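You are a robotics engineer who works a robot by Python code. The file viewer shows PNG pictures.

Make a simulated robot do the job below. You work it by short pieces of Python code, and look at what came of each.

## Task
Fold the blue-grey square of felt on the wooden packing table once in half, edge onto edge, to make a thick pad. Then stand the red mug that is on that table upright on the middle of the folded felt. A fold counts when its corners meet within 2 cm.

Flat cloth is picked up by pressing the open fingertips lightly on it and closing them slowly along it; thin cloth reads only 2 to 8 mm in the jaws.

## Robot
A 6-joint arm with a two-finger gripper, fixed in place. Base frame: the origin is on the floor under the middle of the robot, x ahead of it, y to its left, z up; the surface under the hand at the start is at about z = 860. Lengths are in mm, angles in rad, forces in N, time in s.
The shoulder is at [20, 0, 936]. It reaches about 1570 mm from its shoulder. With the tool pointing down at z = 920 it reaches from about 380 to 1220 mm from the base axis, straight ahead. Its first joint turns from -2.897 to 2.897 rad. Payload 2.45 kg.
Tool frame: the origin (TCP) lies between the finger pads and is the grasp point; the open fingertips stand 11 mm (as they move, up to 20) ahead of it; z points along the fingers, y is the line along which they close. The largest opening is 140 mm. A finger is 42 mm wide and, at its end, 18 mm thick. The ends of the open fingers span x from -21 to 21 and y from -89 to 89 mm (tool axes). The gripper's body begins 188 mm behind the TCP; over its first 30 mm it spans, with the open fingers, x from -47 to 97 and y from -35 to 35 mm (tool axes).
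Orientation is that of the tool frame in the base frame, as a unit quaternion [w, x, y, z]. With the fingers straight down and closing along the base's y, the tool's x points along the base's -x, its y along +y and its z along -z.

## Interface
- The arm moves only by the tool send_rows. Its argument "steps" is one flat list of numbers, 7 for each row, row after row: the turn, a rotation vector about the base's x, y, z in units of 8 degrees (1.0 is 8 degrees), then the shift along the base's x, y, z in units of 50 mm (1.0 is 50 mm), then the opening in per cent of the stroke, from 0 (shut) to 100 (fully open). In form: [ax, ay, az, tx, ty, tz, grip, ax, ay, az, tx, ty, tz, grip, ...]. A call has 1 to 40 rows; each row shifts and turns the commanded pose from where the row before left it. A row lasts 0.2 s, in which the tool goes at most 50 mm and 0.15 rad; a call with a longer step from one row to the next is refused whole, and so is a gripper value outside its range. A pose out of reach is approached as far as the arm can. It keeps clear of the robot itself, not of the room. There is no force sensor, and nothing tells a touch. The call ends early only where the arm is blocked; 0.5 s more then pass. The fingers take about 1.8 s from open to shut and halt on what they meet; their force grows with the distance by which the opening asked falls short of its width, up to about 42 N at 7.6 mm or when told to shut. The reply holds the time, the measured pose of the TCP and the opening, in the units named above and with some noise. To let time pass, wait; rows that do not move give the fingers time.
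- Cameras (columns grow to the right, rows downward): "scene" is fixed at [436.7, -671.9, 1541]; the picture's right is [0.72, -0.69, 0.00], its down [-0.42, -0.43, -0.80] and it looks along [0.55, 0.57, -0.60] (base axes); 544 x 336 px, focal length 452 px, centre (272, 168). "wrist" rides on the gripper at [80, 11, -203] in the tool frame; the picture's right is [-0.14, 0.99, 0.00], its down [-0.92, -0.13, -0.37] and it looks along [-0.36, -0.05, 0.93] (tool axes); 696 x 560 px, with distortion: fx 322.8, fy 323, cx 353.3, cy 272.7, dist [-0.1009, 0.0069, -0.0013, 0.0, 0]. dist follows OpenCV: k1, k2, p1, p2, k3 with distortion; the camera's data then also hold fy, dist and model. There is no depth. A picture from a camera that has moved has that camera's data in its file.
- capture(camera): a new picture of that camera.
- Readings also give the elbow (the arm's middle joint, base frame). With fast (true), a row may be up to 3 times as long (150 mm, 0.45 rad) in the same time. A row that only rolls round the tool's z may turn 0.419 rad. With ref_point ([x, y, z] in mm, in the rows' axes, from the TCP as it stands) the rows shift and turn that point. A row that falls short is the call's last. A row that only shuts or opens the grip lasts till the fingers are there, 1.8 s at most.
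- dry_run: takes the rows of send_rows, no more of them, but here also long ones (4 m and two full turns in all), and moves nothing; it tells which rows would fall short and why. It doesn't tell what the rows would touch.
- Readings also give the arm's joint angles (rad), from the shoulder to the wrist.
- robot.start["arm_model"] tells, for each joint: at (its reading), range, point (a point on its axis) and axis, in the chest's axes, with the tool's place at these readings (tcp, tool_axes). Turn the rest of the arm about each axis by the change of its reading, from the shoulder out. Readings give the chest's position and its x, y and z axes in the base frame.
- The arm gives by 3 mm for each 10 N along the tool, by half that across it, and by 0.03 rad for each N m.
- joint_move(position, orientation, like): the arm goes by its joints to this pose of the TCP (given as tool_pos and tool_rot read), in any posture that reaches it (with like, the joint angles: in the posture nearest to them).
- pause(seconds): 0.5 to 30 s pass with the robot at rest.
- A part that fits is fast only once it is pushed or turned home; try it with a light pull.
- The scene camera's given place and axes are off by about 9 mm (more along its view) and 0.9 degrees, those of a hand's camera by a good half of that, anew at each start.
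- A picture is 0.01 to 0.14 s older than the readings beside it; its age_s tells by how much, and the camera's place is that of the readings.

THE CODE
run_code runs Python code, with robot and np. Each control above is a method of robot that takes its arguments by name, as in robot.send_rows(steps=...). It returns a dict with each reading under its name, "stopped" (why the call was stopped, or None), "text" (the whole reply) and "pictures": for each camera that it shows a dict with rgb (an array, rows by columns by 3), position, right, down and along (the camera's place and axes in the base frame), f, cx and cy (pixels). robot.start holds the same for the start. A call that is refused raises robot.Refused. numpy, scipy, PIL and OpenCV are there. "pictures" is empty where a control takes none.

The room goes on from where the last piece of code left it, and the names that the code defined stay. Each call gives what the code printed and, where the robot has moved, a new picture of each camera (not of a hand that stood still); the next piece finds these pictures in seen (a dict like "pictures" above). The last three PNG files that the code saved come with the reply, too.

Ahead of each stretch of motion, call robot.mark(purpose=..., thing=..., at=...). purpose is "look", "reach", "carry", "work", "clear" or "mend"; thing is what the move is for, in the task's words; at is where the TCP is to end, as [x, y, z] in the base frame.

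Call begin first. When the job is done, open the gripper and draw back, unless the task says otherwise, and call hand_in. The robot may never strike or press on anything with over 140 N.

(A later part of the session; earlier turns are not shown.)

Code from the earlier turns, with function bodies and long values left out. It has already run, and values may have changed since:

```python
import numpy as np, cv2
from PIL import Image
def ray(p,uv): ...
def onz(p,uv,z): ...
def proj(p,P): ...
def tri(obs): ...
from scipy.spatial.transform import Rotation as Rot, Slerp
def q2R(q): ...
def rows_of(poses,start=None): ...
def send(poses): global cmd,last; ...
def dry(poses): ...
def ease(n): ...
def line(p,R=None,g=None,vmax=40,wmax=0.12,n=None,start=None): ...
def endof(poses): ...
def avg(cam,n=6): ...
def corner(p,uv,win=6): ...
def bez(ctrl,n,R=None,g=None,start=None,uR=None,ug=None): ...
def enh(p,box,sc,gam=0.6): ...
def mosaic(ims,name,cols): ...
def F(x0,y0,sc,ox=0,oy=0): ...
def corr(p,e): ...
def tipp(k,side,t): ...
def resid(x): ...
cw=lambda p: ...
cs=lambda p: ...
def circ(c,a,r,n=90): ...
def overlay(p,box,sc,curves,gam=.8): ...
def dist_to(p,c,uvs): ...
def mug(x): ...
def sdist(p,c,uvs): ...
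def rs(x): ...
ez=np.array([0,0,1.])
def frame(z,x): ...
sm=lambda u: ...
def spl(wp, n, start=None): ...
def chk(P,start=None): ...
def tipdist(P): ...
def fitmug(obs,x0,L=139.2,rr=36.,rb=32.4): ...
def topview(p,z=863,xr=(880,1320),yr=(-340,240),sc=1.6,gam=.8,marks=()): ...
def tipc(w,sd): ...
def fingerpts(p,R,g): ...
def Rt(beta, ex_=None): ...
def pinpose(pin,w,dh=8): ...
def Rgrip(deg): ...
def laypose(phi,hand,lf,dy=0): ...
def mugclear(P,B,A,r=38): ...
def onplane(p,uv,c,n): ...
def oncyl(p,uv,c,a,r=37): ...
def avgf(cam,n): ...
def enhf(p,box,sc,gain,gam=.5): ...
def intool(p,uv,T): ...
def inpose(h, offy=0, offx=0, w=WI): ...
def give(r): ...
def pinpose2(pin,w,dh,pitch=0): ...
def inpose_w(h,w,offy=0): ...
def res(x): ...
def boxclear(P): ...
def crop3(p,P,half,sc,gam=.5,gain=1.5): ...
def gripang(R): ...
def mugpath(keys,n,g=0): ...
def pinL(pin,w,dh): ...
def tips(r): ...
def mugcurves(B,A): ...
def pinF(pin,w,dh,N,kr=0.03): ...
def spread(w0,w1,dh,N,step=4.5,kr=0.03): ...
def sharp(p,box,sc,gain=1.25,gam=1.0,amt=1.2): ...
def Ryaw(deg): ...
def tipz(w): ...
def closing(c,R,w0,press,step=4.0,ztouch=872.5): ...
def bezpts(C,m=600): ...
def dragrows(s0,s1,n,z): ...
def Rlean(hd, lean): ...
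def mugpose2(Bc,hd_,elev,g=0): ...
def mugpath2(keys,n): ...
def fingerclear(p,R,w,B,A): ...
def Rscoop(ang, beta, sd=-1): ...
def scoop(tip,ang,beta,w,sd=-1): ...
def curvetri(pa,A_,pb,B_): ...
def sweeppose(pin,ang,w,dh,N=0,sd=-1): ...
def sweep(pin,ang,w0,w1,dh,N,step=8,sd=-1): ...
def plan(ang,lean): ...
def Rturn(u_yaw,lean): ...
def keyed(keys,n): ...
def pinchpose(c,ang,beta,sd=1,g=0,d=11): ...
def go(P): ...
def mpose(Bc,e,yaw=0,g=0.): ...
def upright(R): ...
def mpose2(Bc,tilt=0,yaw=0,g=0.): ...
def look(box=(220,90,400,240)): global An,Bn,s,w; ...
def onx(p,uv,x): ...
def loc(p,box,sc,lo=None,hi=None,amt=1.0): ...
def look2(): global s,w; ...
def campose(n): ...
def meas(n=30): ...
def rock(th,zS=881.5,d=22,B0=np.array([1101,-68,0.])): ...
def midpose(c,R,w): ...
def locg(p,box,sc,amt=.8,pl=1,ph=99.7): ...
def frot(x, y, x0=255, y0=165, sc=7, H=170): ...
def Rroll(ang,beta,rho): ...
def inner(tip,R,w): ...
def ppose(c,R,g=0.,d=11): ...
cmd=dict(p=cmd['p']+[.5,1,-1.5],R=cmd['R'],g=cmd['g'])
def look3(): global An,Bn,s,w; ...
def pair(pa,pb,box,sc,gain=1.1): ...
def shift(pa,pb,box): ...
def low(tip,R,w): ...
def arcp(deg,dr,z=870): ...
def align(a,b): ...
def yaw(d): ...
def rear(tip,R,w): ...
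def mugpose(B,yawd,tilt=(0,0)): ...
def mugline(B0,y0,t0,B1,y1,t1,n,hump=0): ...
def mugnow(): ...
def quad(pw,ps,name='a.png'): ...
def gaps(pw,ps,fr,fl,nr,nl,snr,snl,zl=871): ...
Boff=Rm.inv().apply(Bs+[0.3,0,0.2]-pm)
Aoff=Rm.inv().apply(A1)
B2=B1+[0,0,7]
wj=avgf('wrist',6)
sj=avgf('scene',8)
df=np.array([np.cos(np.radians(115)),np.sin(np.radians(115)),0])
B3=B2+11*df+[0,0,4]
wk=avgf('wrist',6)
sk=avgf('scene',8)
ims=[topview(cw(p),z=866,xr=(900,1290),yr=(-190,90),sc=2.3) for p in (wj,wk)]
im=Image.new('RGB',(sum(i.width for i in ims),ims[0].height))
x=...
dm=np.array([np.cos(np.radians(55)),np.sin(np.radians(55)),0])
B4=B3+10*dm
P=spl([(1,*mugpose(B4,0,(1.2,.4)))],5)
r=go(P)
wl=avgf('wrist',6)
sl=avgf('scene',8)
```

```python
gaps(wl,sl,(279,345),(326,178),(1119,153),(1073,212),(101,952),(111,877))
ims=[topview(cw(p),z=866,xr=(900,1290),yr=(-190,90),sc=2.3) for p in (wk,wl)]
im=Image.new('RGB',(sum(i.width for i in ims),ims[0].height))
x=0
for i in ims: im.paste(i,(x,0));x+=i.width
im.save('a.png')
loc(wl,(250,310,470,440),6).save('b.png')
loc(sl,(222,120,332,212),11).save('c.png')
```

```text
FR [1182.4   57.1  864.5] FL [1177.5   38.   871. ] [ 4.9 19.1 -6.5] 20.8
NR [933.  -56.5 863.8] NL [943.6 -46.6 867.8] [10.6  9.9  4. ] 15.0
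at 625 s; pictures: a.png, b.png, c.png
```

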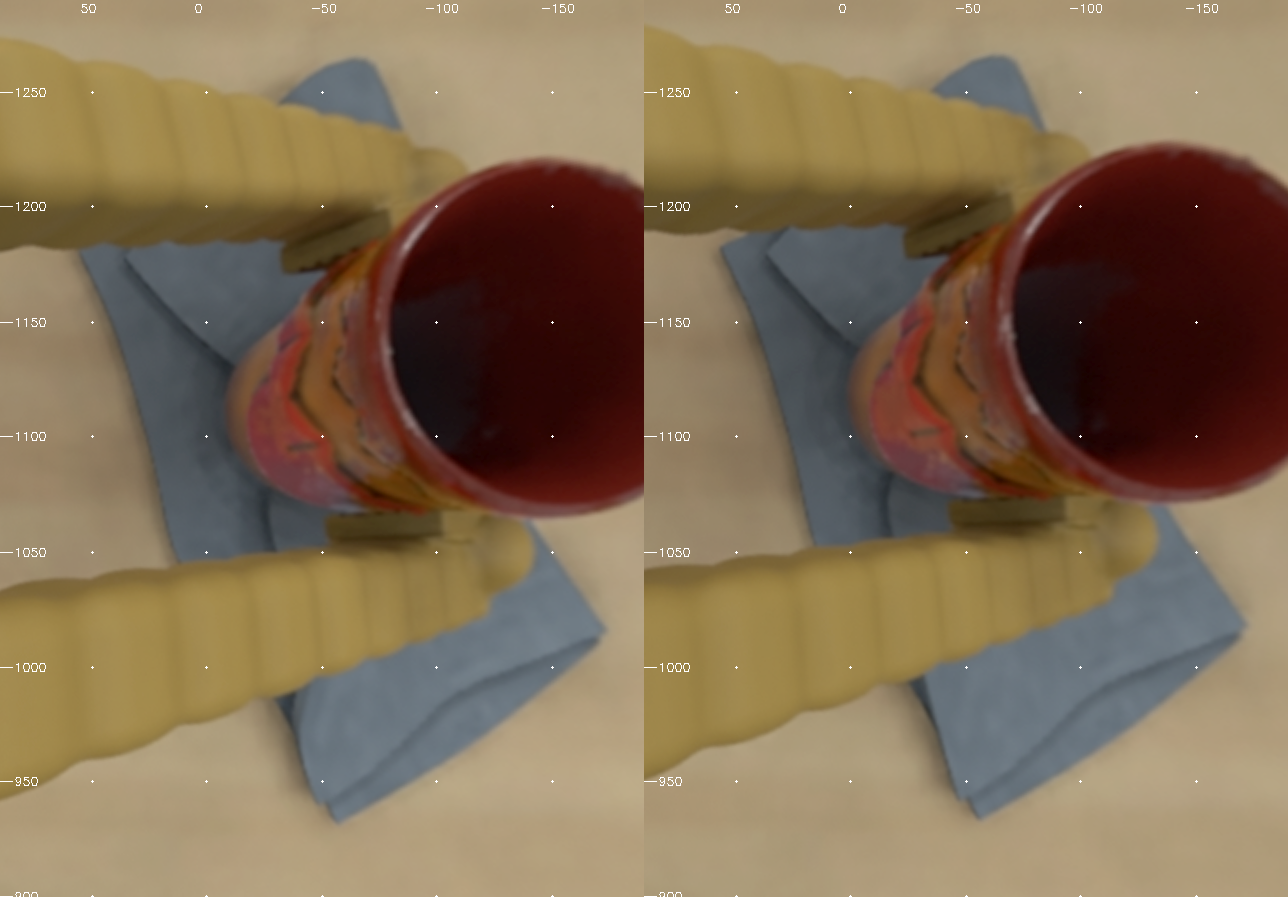

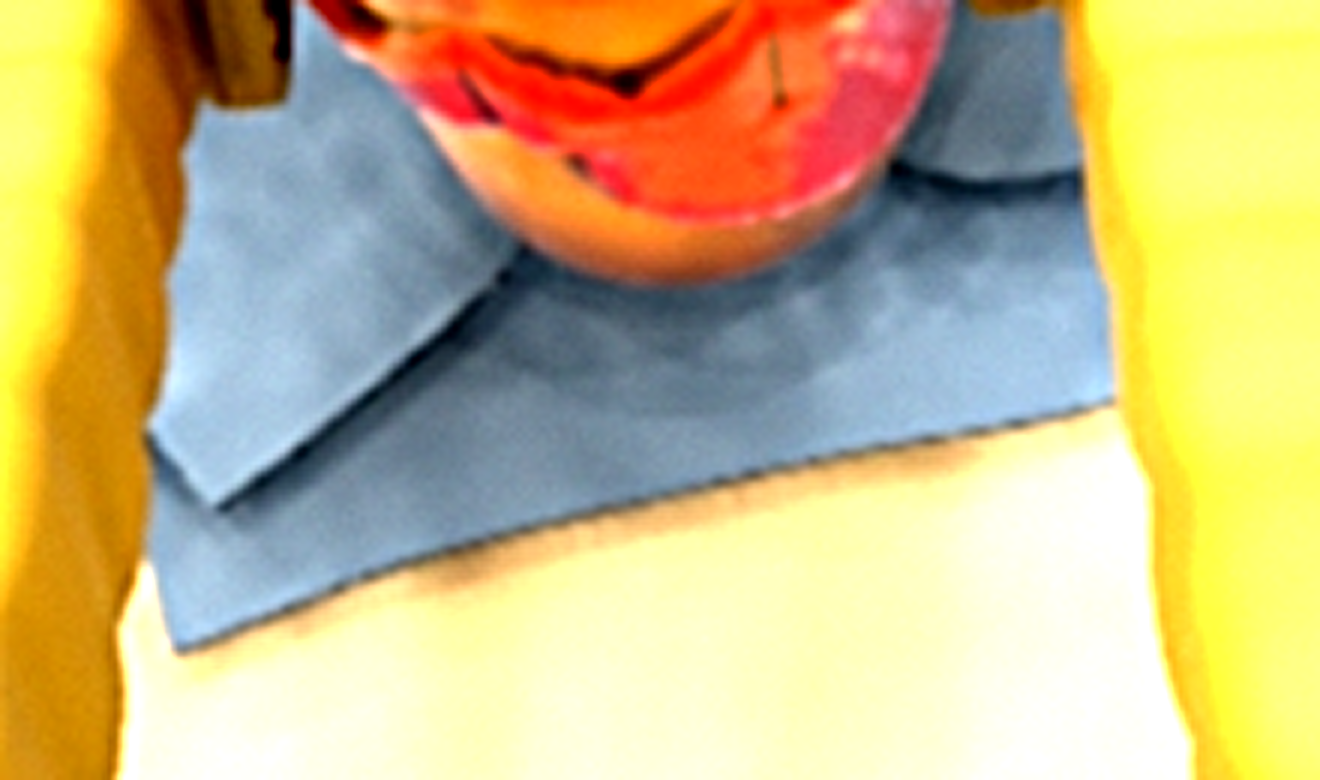

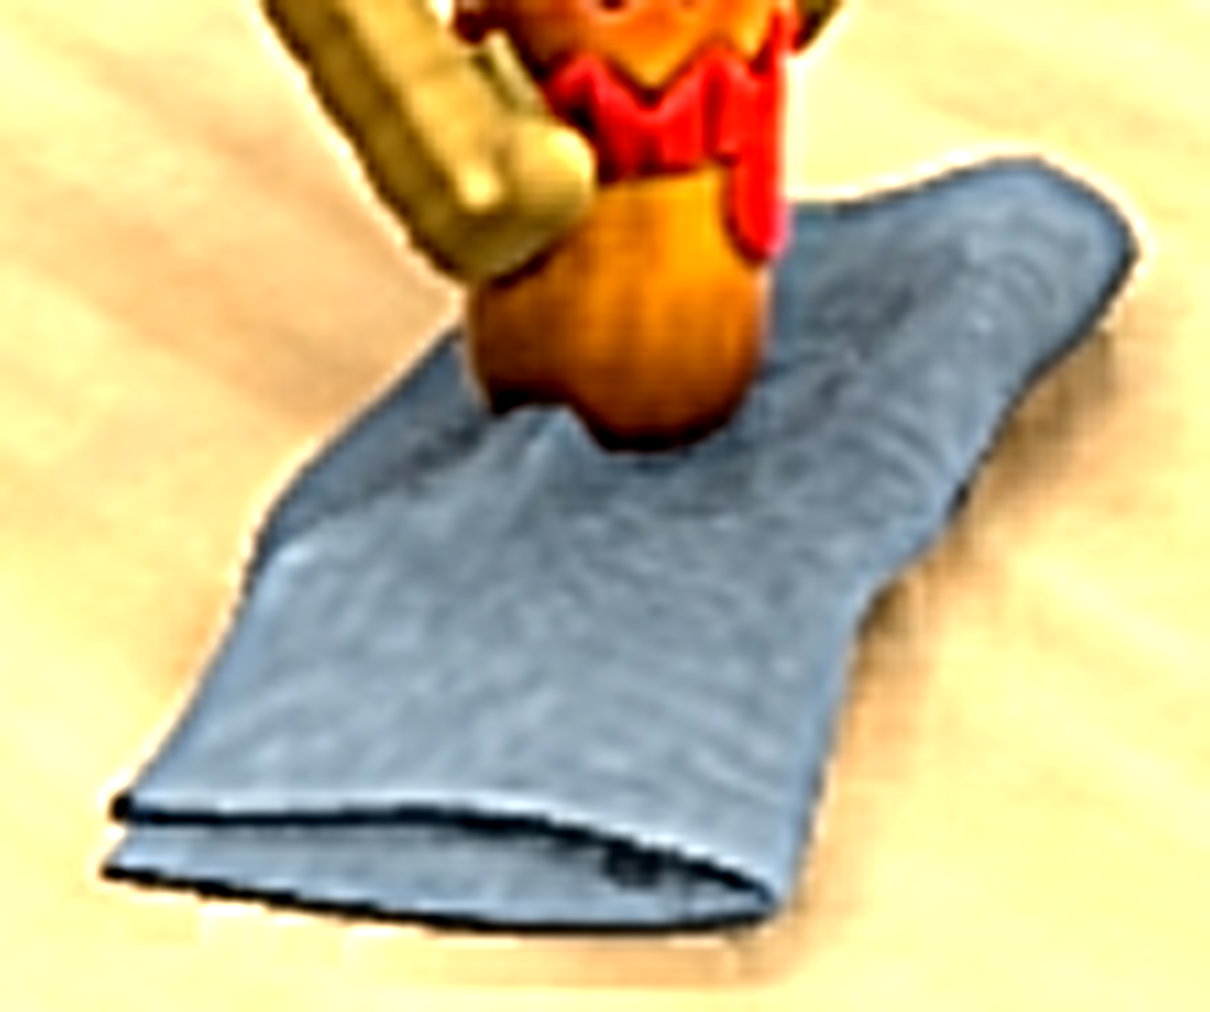

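```python
tf=10*np.array([np.cos(np.radians(118)),np.sin(np.radians(118))])
B5=np.array([1108.5,-41,871.5])
robot.mark(purpose='carry',thing='red mug',at=list(map(float,mugpose([1112,-52,870.3],0,(1.2,.4))[0])))
P=spl([(.65,*mugpose(B5+[1,1,6],0,tf)),(1,*mugpose(B5,0,tf))],9);chk(P)
r=go(P);print(r['stopped'],give(r));mugnow()
wm=avgf('wrist',6);sm=avgf('scene',8)
def tv2(pa,pb,name):
    ims=[topview(cw(p),z=866,xr=(900,1290),yr=(-190,90),sc=2.3) for p in (pa,pb)]
    im=Image.new('RGB',(sum(i.width for i in ims),ims[0].height));x=0
    for i in ims: im.paste(i,(x,0));x+=i.width
    im.save(name)
tv2(wl,wm,'a.png')
pair(sl,sm,(225,100,335,210),6).save('c.png')
```

```text
rows 9 max mm 4.2 max rad 0.045
t 627.6 pos [1100.8, -26.5, 948.3] cmd [1101.69  -29.19  947.08] rot err deg [0.4  0.57 0.15] w 76.3 stopped None
None 3.034222974923453
mug [1107.5  -37.4  873.4] [-4.2  8.6] w 76.3
at 628 s; pictures: scene, wrist, a.png, c.png
```

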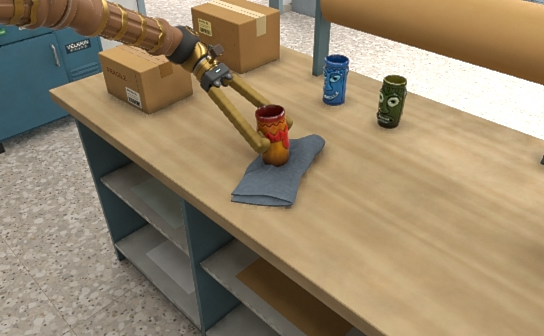

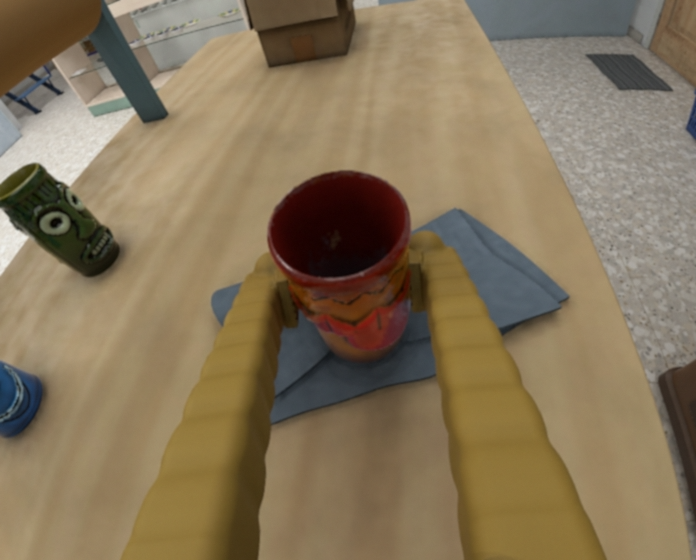

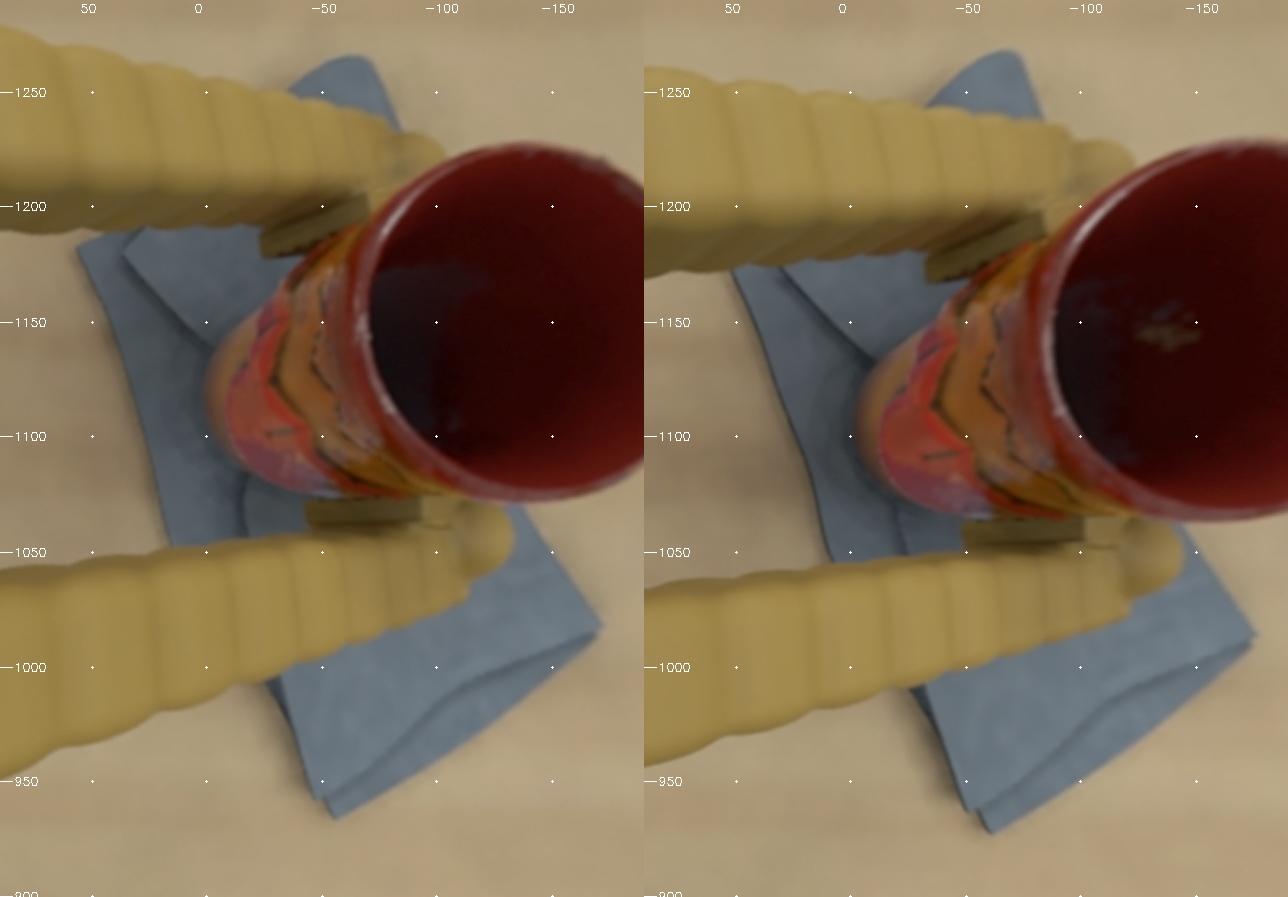

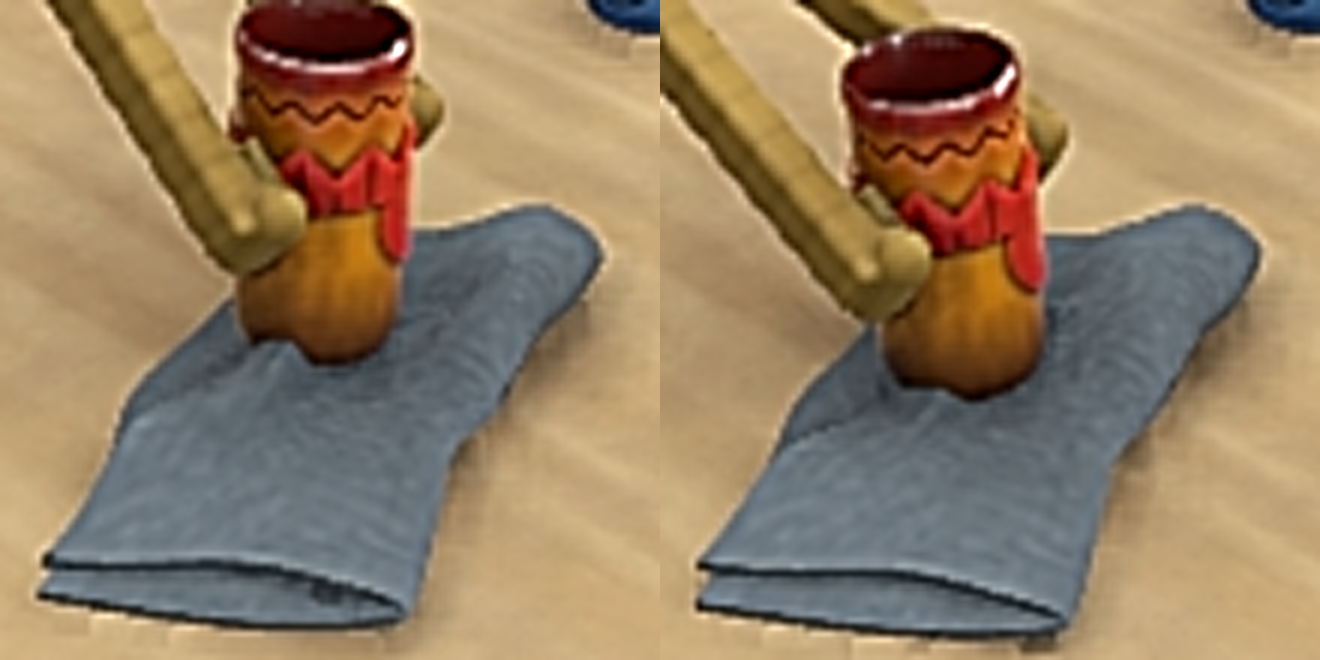

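```python
db=np.array([np.cos(np.radians(-70)),np.sin(np.radians(-70)),0])
B6=B5+9*db+[0,0,.7]
P=spl([(1,*mugpose(B6,0,tf))],5)
r=go(P);print(r['stopped'],give(r));mugnow()
wo=avgf('wrist',6);so=avgf('scene',8)
tv2(wm,wo,'a.png')
pair(sm,so,(225,100,335,210),6).save('c.png')
quad(wo,so,'b.png')
```

```text
t 628.9 pos [1103.8, -35.4, 949.1] cmd [1104.77  -37.64  947.78] rot err deg [0.55 0.85 0.29] w 76.3 stopped None
None 2.728451010914561
mug [1110.2  -46.1  874.1] [-4.   8.4] w 76.3
at 629 s; pictures: scene, wrist, a.png, c.png, b.png
```

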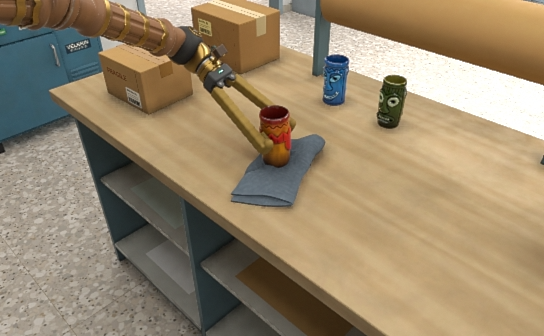

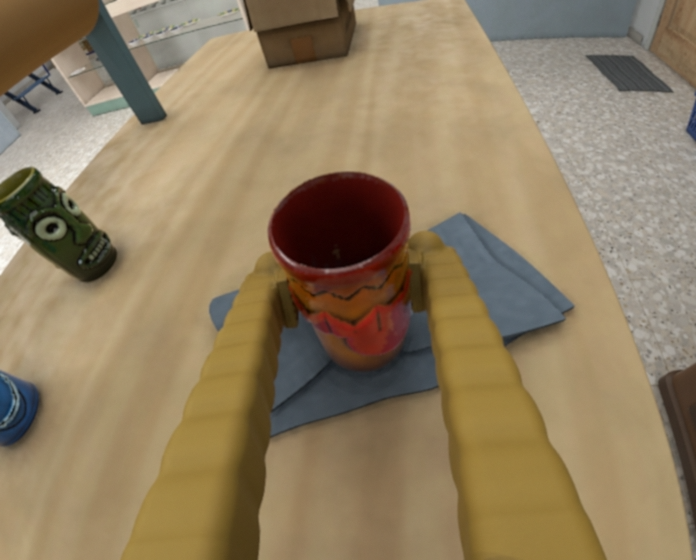

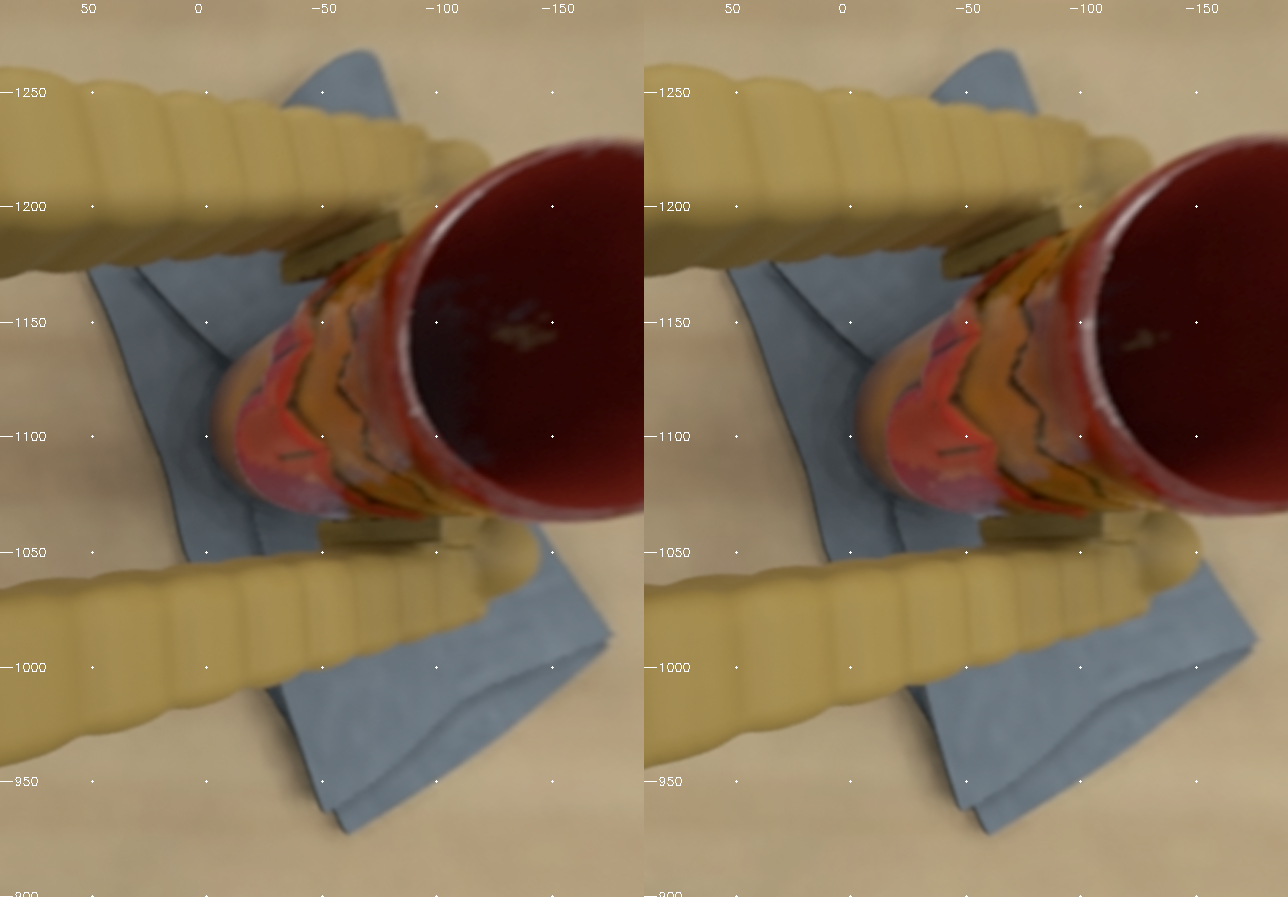

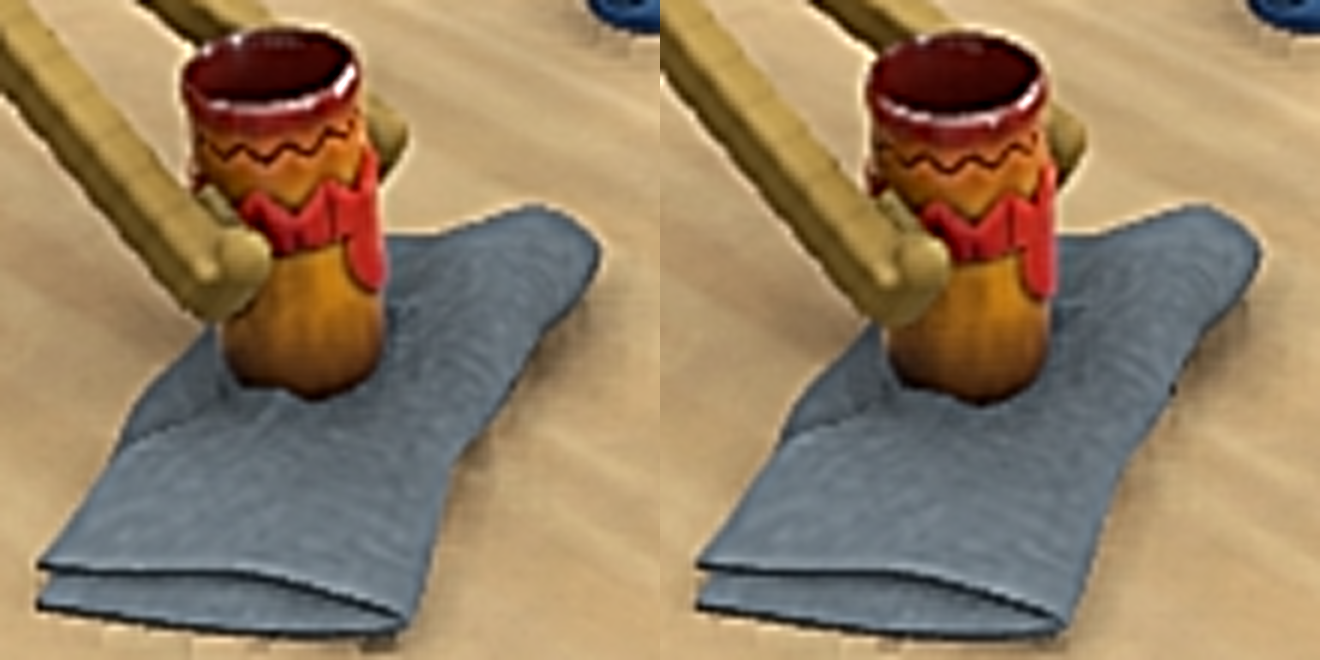

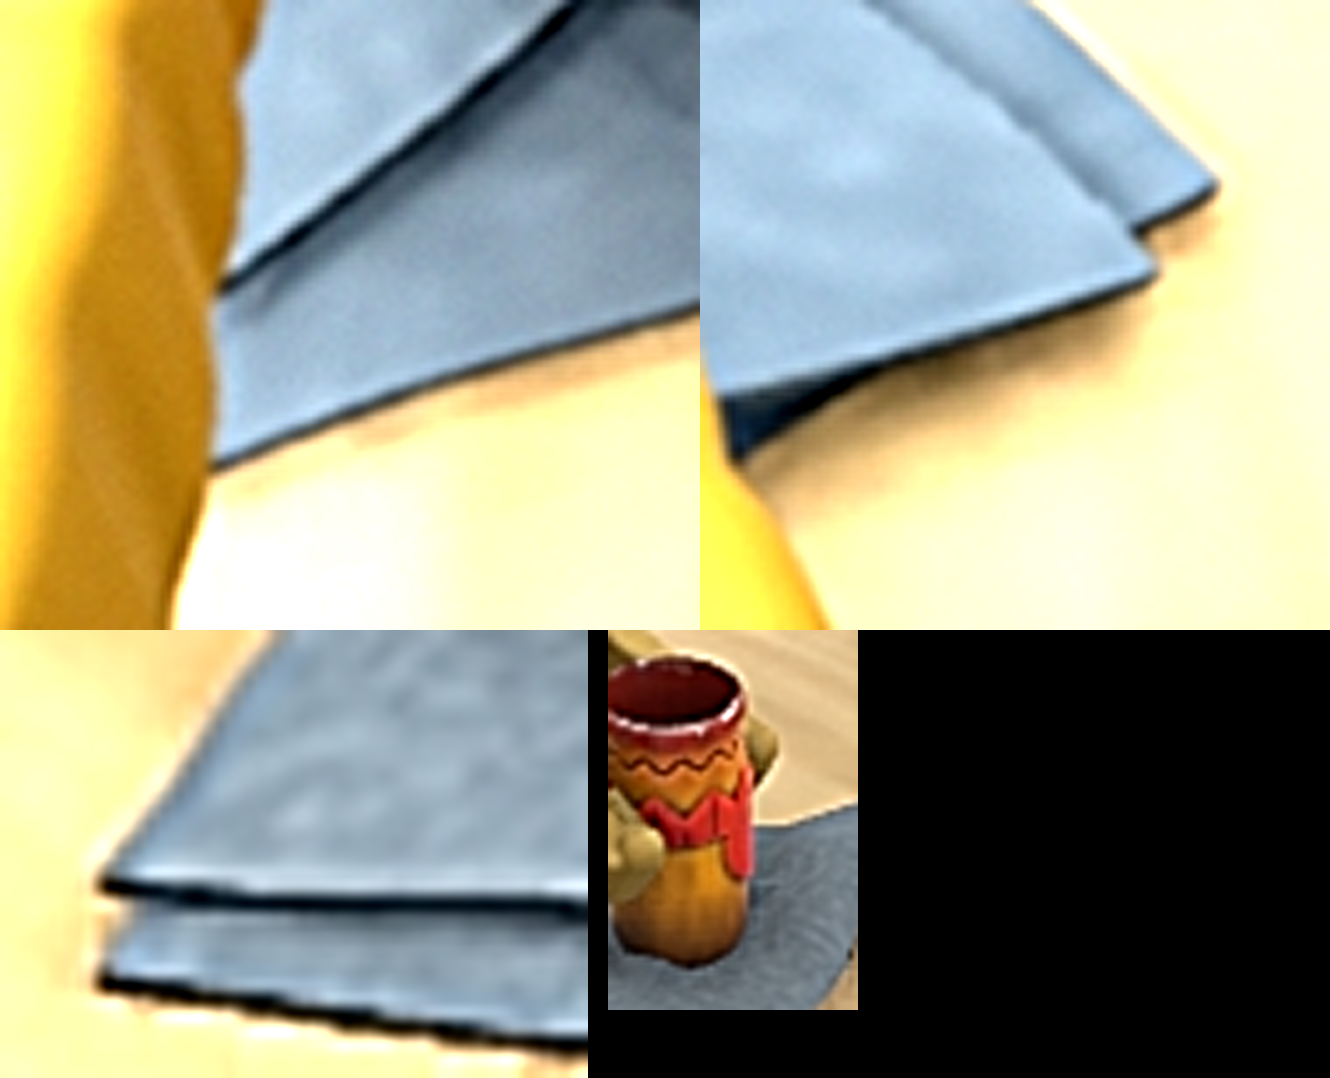

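```python
sharp(so,(252,98,302,174),12,1.3).save('a.png')
sharp(wo,(250,160,430,390),4,1.6).save('b.png')
gaps(wo,so,(200,473),(212,300),(1222,187),(1163,272),(95,982),(96,885))
```

```text
FR [1174.9   54.5  864.5] FL [1174.8   37.1  871. ] [ 0.1 17.4 -6.5] 18.5
NR [926.9 -61.  863.7] NL [939.6 -47.  868.6] [12.7 14.   4.9] 19.5
at 629 s; pictures: a.png, b.png
```

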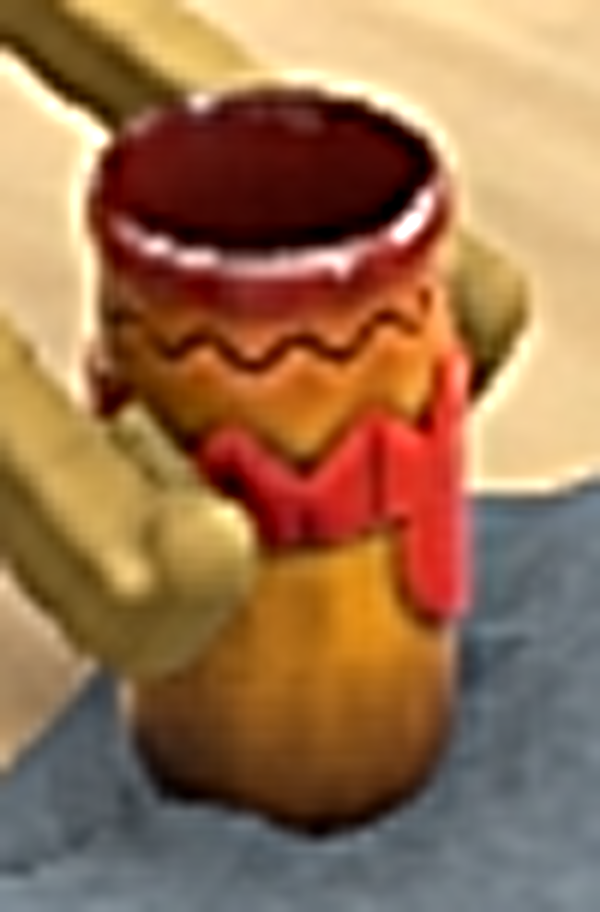

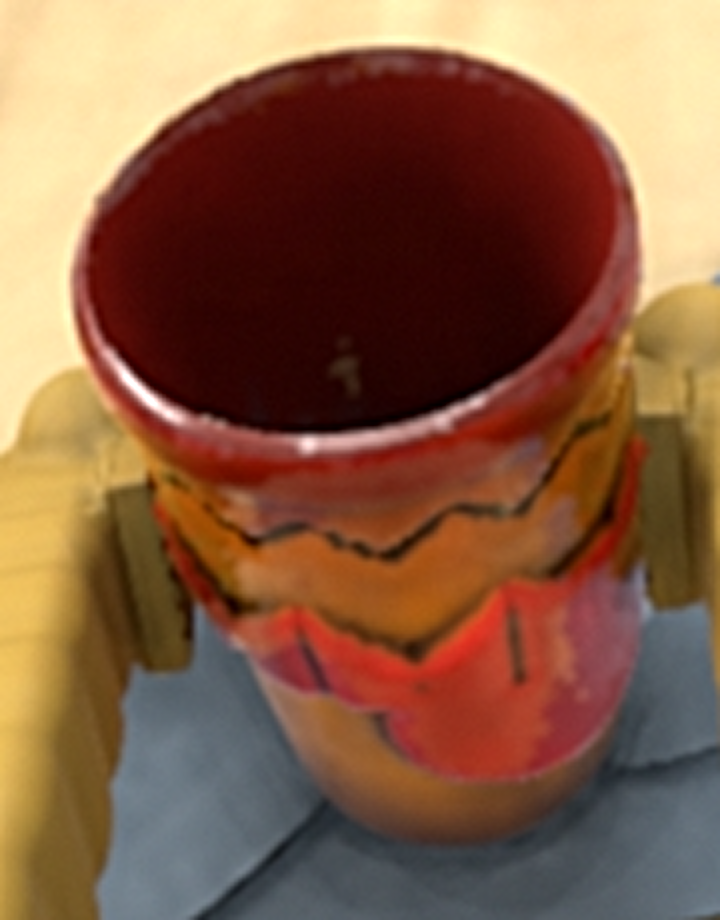

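```python
S=cs(so);W=cw(wo);f1=F(252,98,12);f2=F(250,160,4)
obs=[(S,'rim',[f1(*u) for u in [(90,205),(115,150),(260,88),(340,92),(410,125),(450,185)]],1.5),
(S,'base',[f1(*u) for u in [(320,833),(380,815),(425,775)]],1),
(W,'rim',[f2(*u) for u in [(72,285),(100,195),(200,100),(370,47),(520,70),(610,150),(638,240)]],1),
(W,'base',[f2(*u) for u in [(340,810),(400,838),(460,845),(530,825),(590,785)]],1)]
Bn,An=fitmug(obs,np.r_[1107,-37,871,0,0.05,1])
print(np.degrees(np.arcsin(An[:2])).round(1))
Rm=q2R(last['tool_rot']);pm=np.array(last['tool_pos'])
print(Rm.inv().apply(Bn-pm),Boff,Rm.inv().apply(An),Aoff)
```

```text
base [1106.19  -31.52  869.59] axis [-0.037, 0.001, 0.999] elev 87.9 rin 31.5 [ 0.   -1.2  -0.75  1.38  1.71  0.95  0.51 -1.07 -0.8  -0.41 -0.95 -0.85
 -0.25  0.32  0.09 -1.54  0.59  1.22 -0.75 -1.02 -0.91  1.81  0.  ]
[-2.1  0. ]
[-69.25   0.79  39.32] [-57.49  -0.99  49.68] [ 0.84 -0.01 -0.54] [ 0.75 -0.   -0.66]
at 629 s; pictures: none, as the robot has not moved
```

```python
Boff=Rm.inv().apply(Bn-pm);Aoff=Rm.inv().apply(An)
perr=np.array([-.5,1.0,0.]);Rerr=Rot.from_rotvec(np.radians([.2,.2,.1]));Rup=align((Rerr*cmd['R']).apply(Aoff),ez)*cmd['R']
print(mugpose(Bn,0,(-2.1,0))[0],cmd['p'])
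Bt=np.array([1108.5,-48,870.3])
robot.mark(purpose='carry',thing='red mug',at=list(map(float,mugpose(Bt,0,(0,0))[0])))
P=spl([(.35,*mugpose(Bn+[0,1,9],0,(-1.4,0))),(1,*mugpose(Bt+[0,0,8],0,(0,0)))],9);chk(P)
r=go(P);print(r['stopped'],give(r));mugnow()
wp=avgf('wrist',6);sp=avgf('scene',8)
tv2(wo,wp,'a.png')
pair(so,sp,(225,100,335,210),6).save('c.png')
quad(wp,sp,'b.png')
```

```text
[1104.31  -36.47  949.1 ] [1104.77  -37.64  947.78]
rows 9 max mm 4.9 max rad 0.01
t 631.1 pos [1110.0, -52.9, 955.8] cmd [1109.53  -52.94  957.84] rot err deg [0.09 0.15 0.16] w 76.3 stopped None
None -1.1187616607460418
mug [1109.5  -49.1  876.2] [-0.1  0.1] w 76.3
at 631 s; pictures: scene, wrist, a.png, c.png, b.png
```

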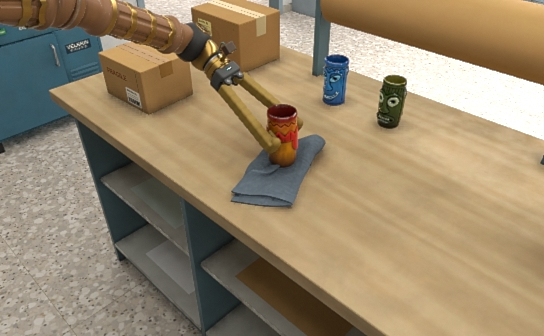

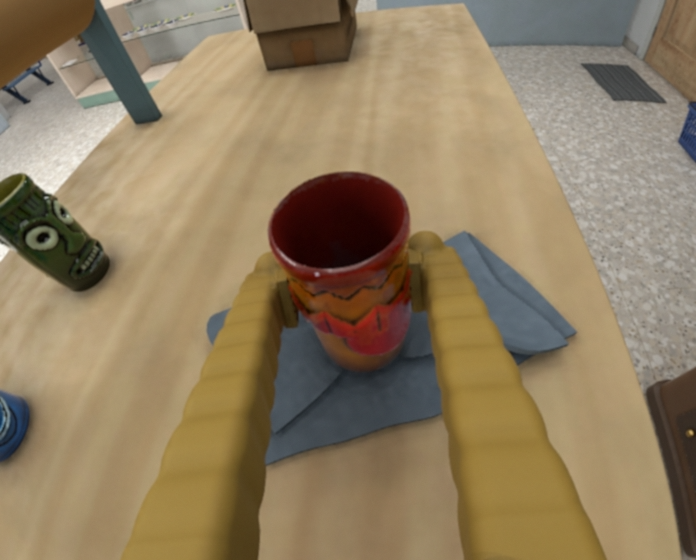

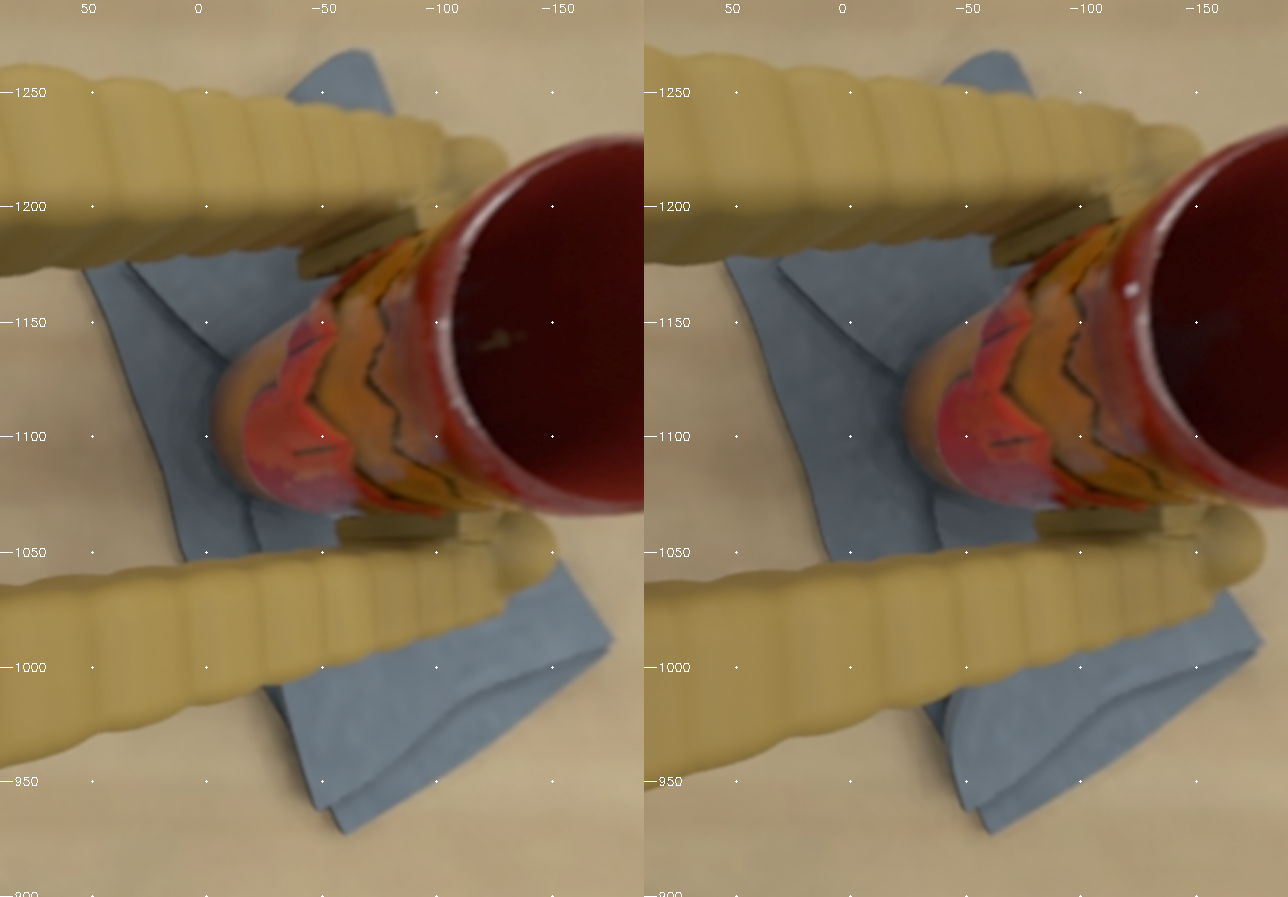

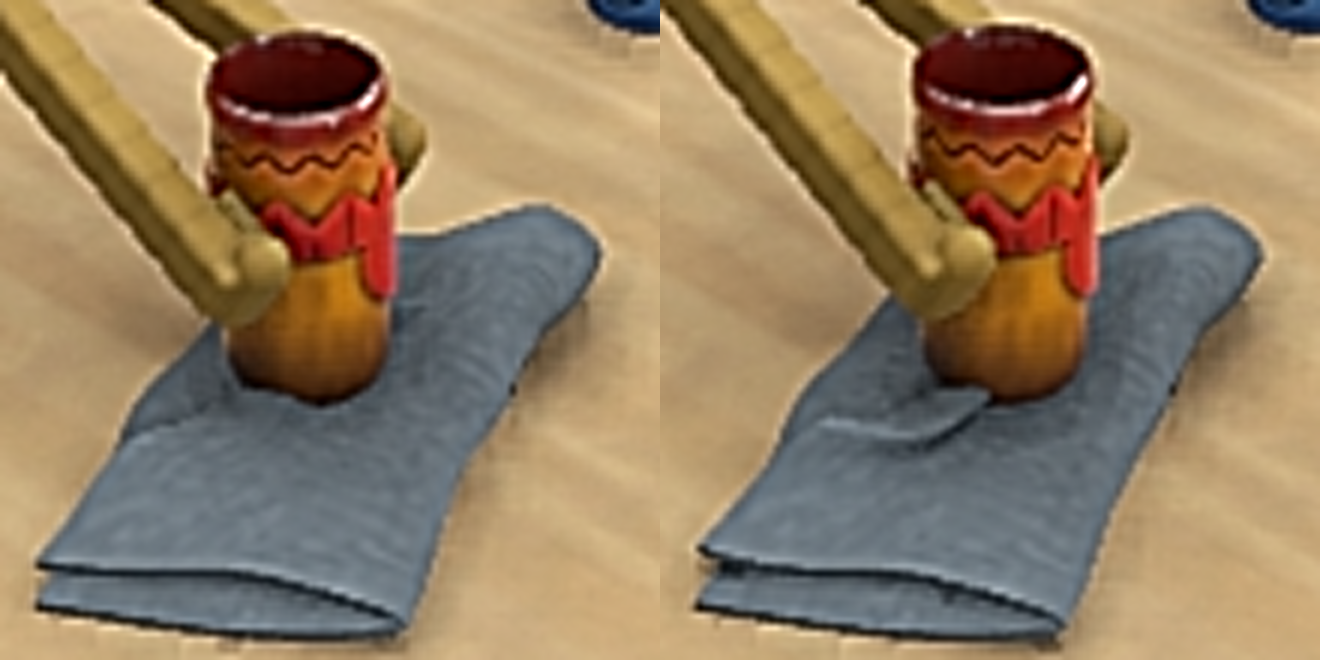

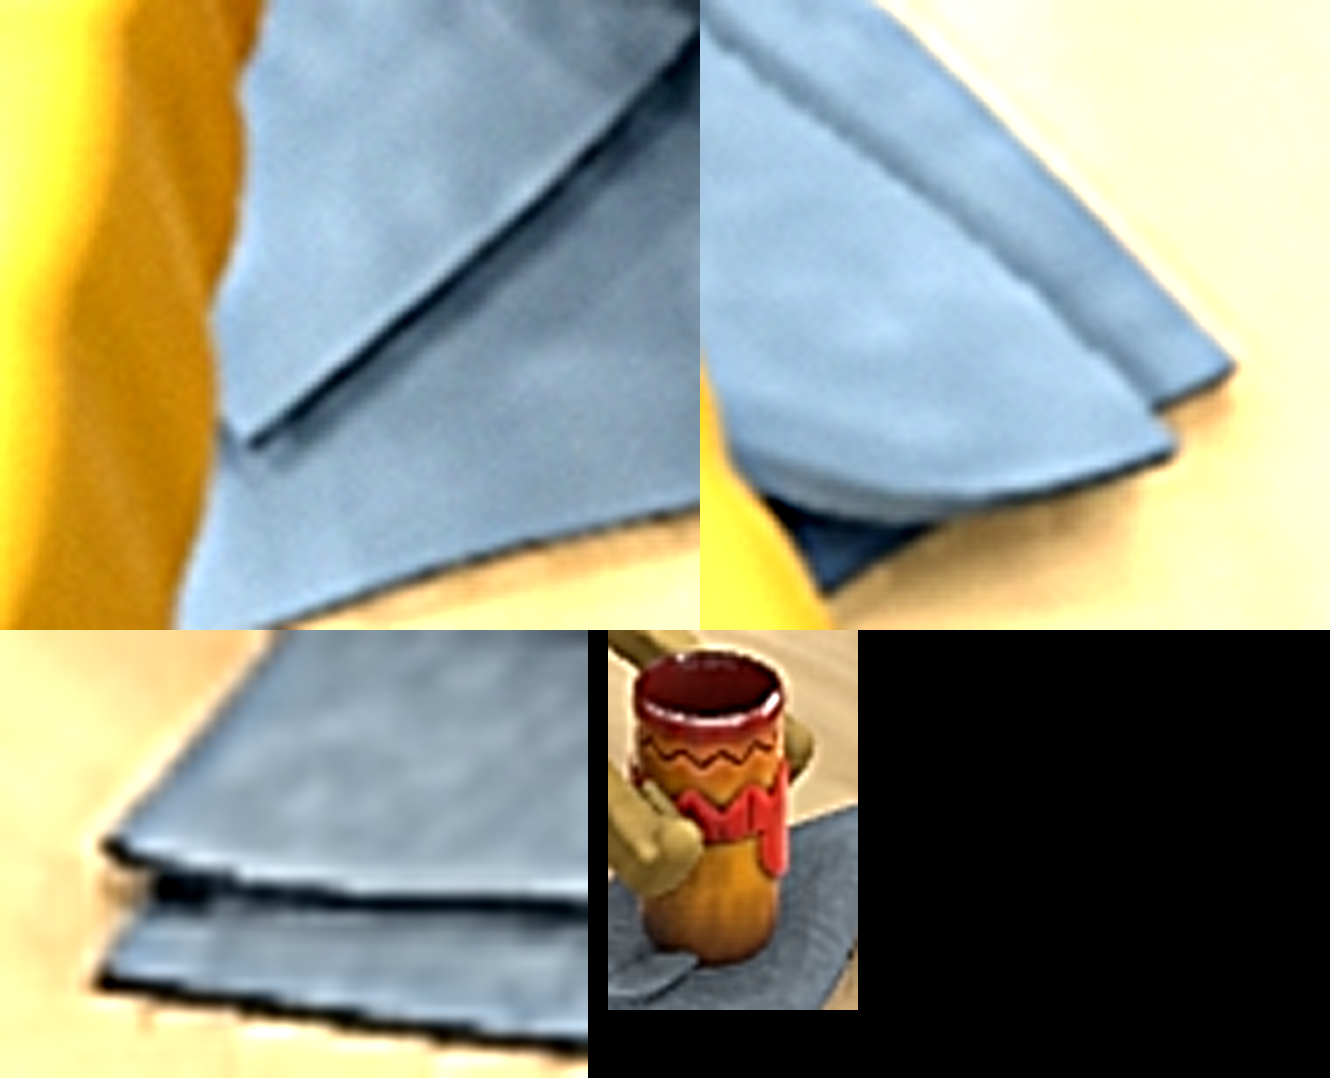

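```python
B7=np.array([1108.5,-48,876.5])
robot.mark(purpose='work',thing='top layer of the felt',at=list(map(float,mugpose(B7,-18,(0,0))[0])))
P=spl([(1,*mugpose(B7,-18,(0,0)))],7);chk(P)
r=go(P);print(r['stopped'],give(r));mugnow()
wq=avgf('wrist',6);sq=avgf('scene',8)
tv2(wp,wq,'a.png')
pair(sp,sq,(225,100,335,210),6).save('c.png')
```

```text
rows 7 max mm 0.5 max rad 0.067
t 632.8 pos [1107.7, -50.3, 954.8] cmd [1108.39  -52.84  956.05] rot err deg [0.1  0.06 0.23] w 76.3 stopped None
None 1.3809008763745645
mug [1108.5  -46.6  875.2] [-0.1  0.2] w 76.3
at 633 s; pictures: scene, wrist, a.png, c.png
```

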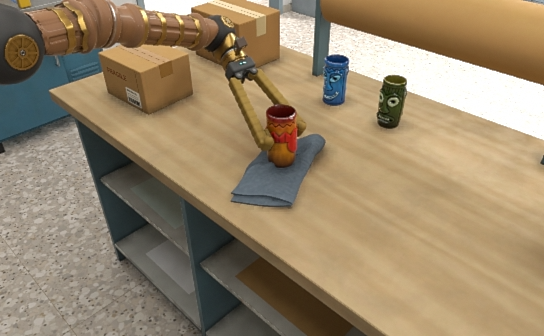

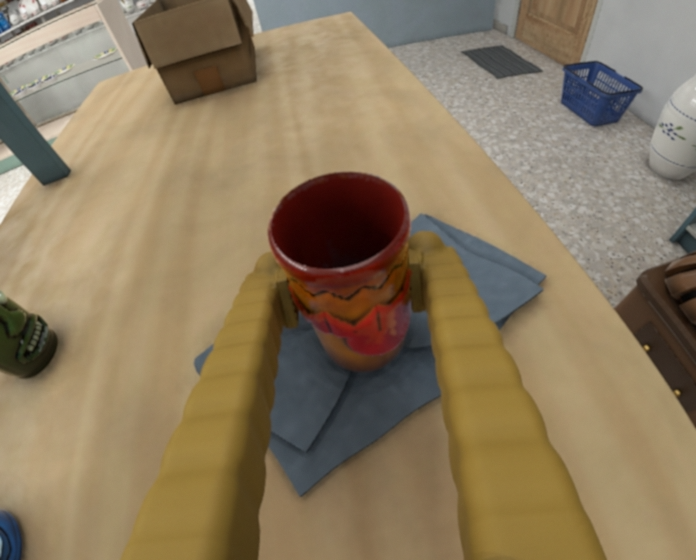

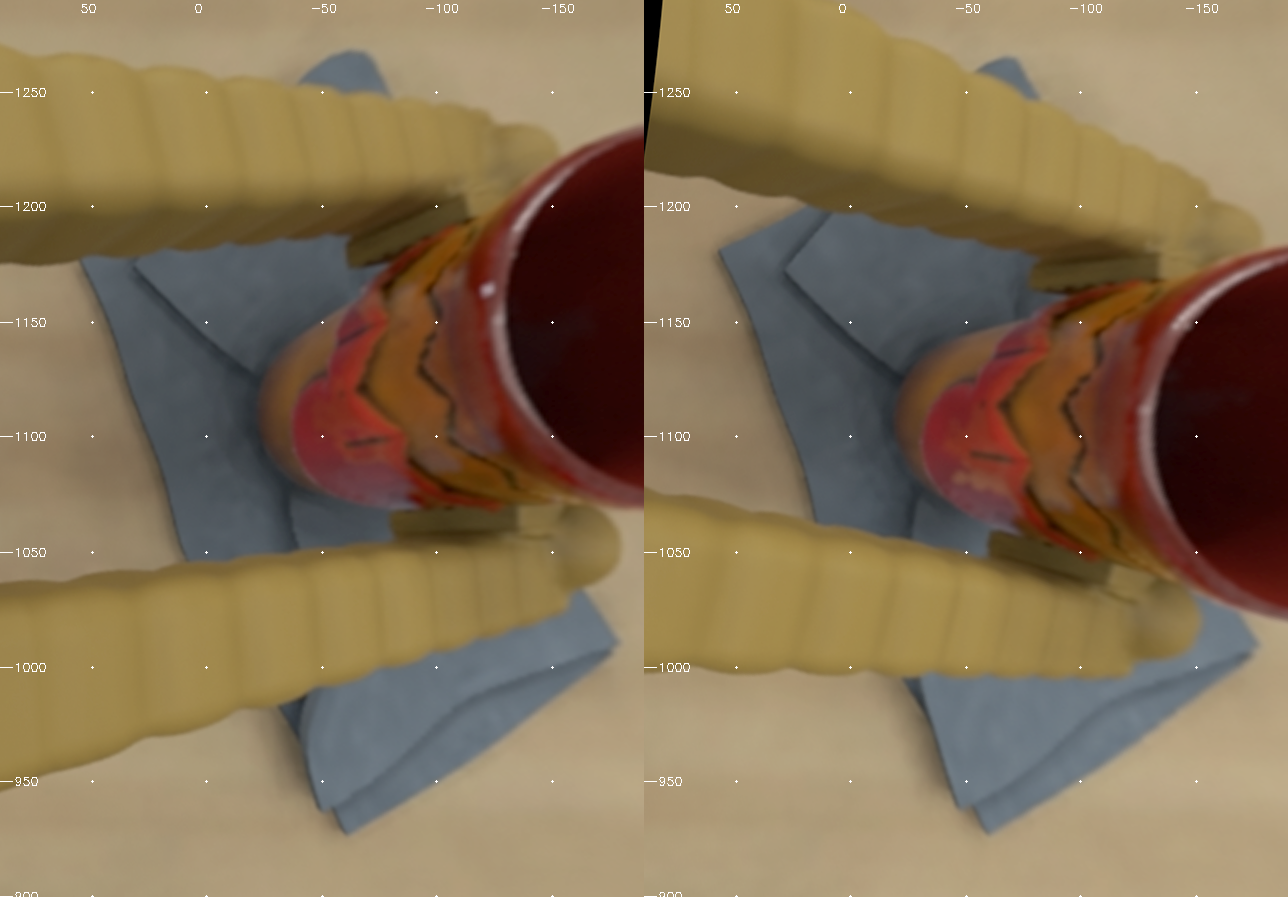

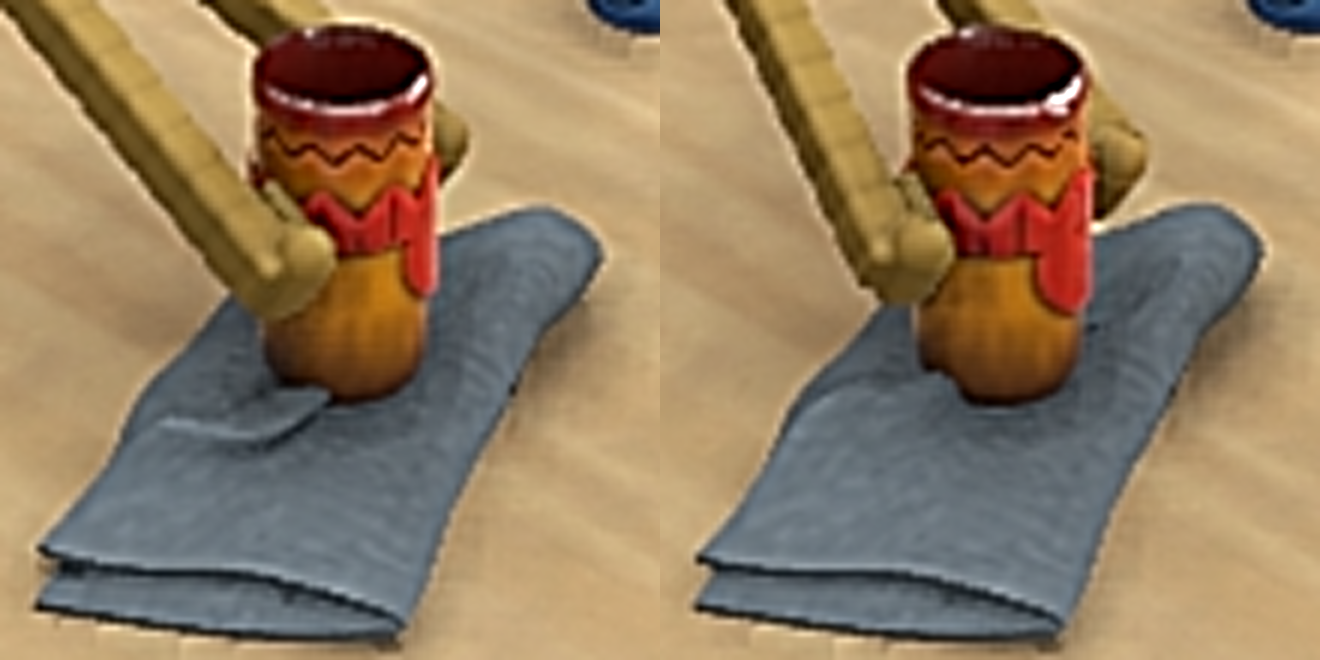

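```python
Bt=np.array([1111,-46.5,870.3])
robot.mark(purpose='carry',thing='red mug',at=list(map(float,mugpose(Bt,0,(0,0))[0])))
P=spl([(.7,*mugpose(Bt+[0,0,7],0,(0,0))),(1,*mugpose(Bt,0,(0,0)))],11);chk(P)
r=go(P);print(r['stopped'],give(r));mugnow()
wr=avgf('wrist',6);sr=avgf('scene',8)
tv2(wq,wr,'a.png')
pair(sq,sr,(225,100,335,210),6).save('c.png')
```

```text
rows 11 max mm 3.1 max rad 0.06
t 635.5 pos [1112.7, -50.6, 949.2] cmd [1112.03  -51.44  949.84] rot err deg [ 0.04 -0.    0.05] w 76.3 stopped None
None 0.2662138954692837
mug [1112.5  -46.9  869.6] [-0.2  0.2] w 76.3
at 636 s; pictures: scene, wrist, a.png, c.png
```

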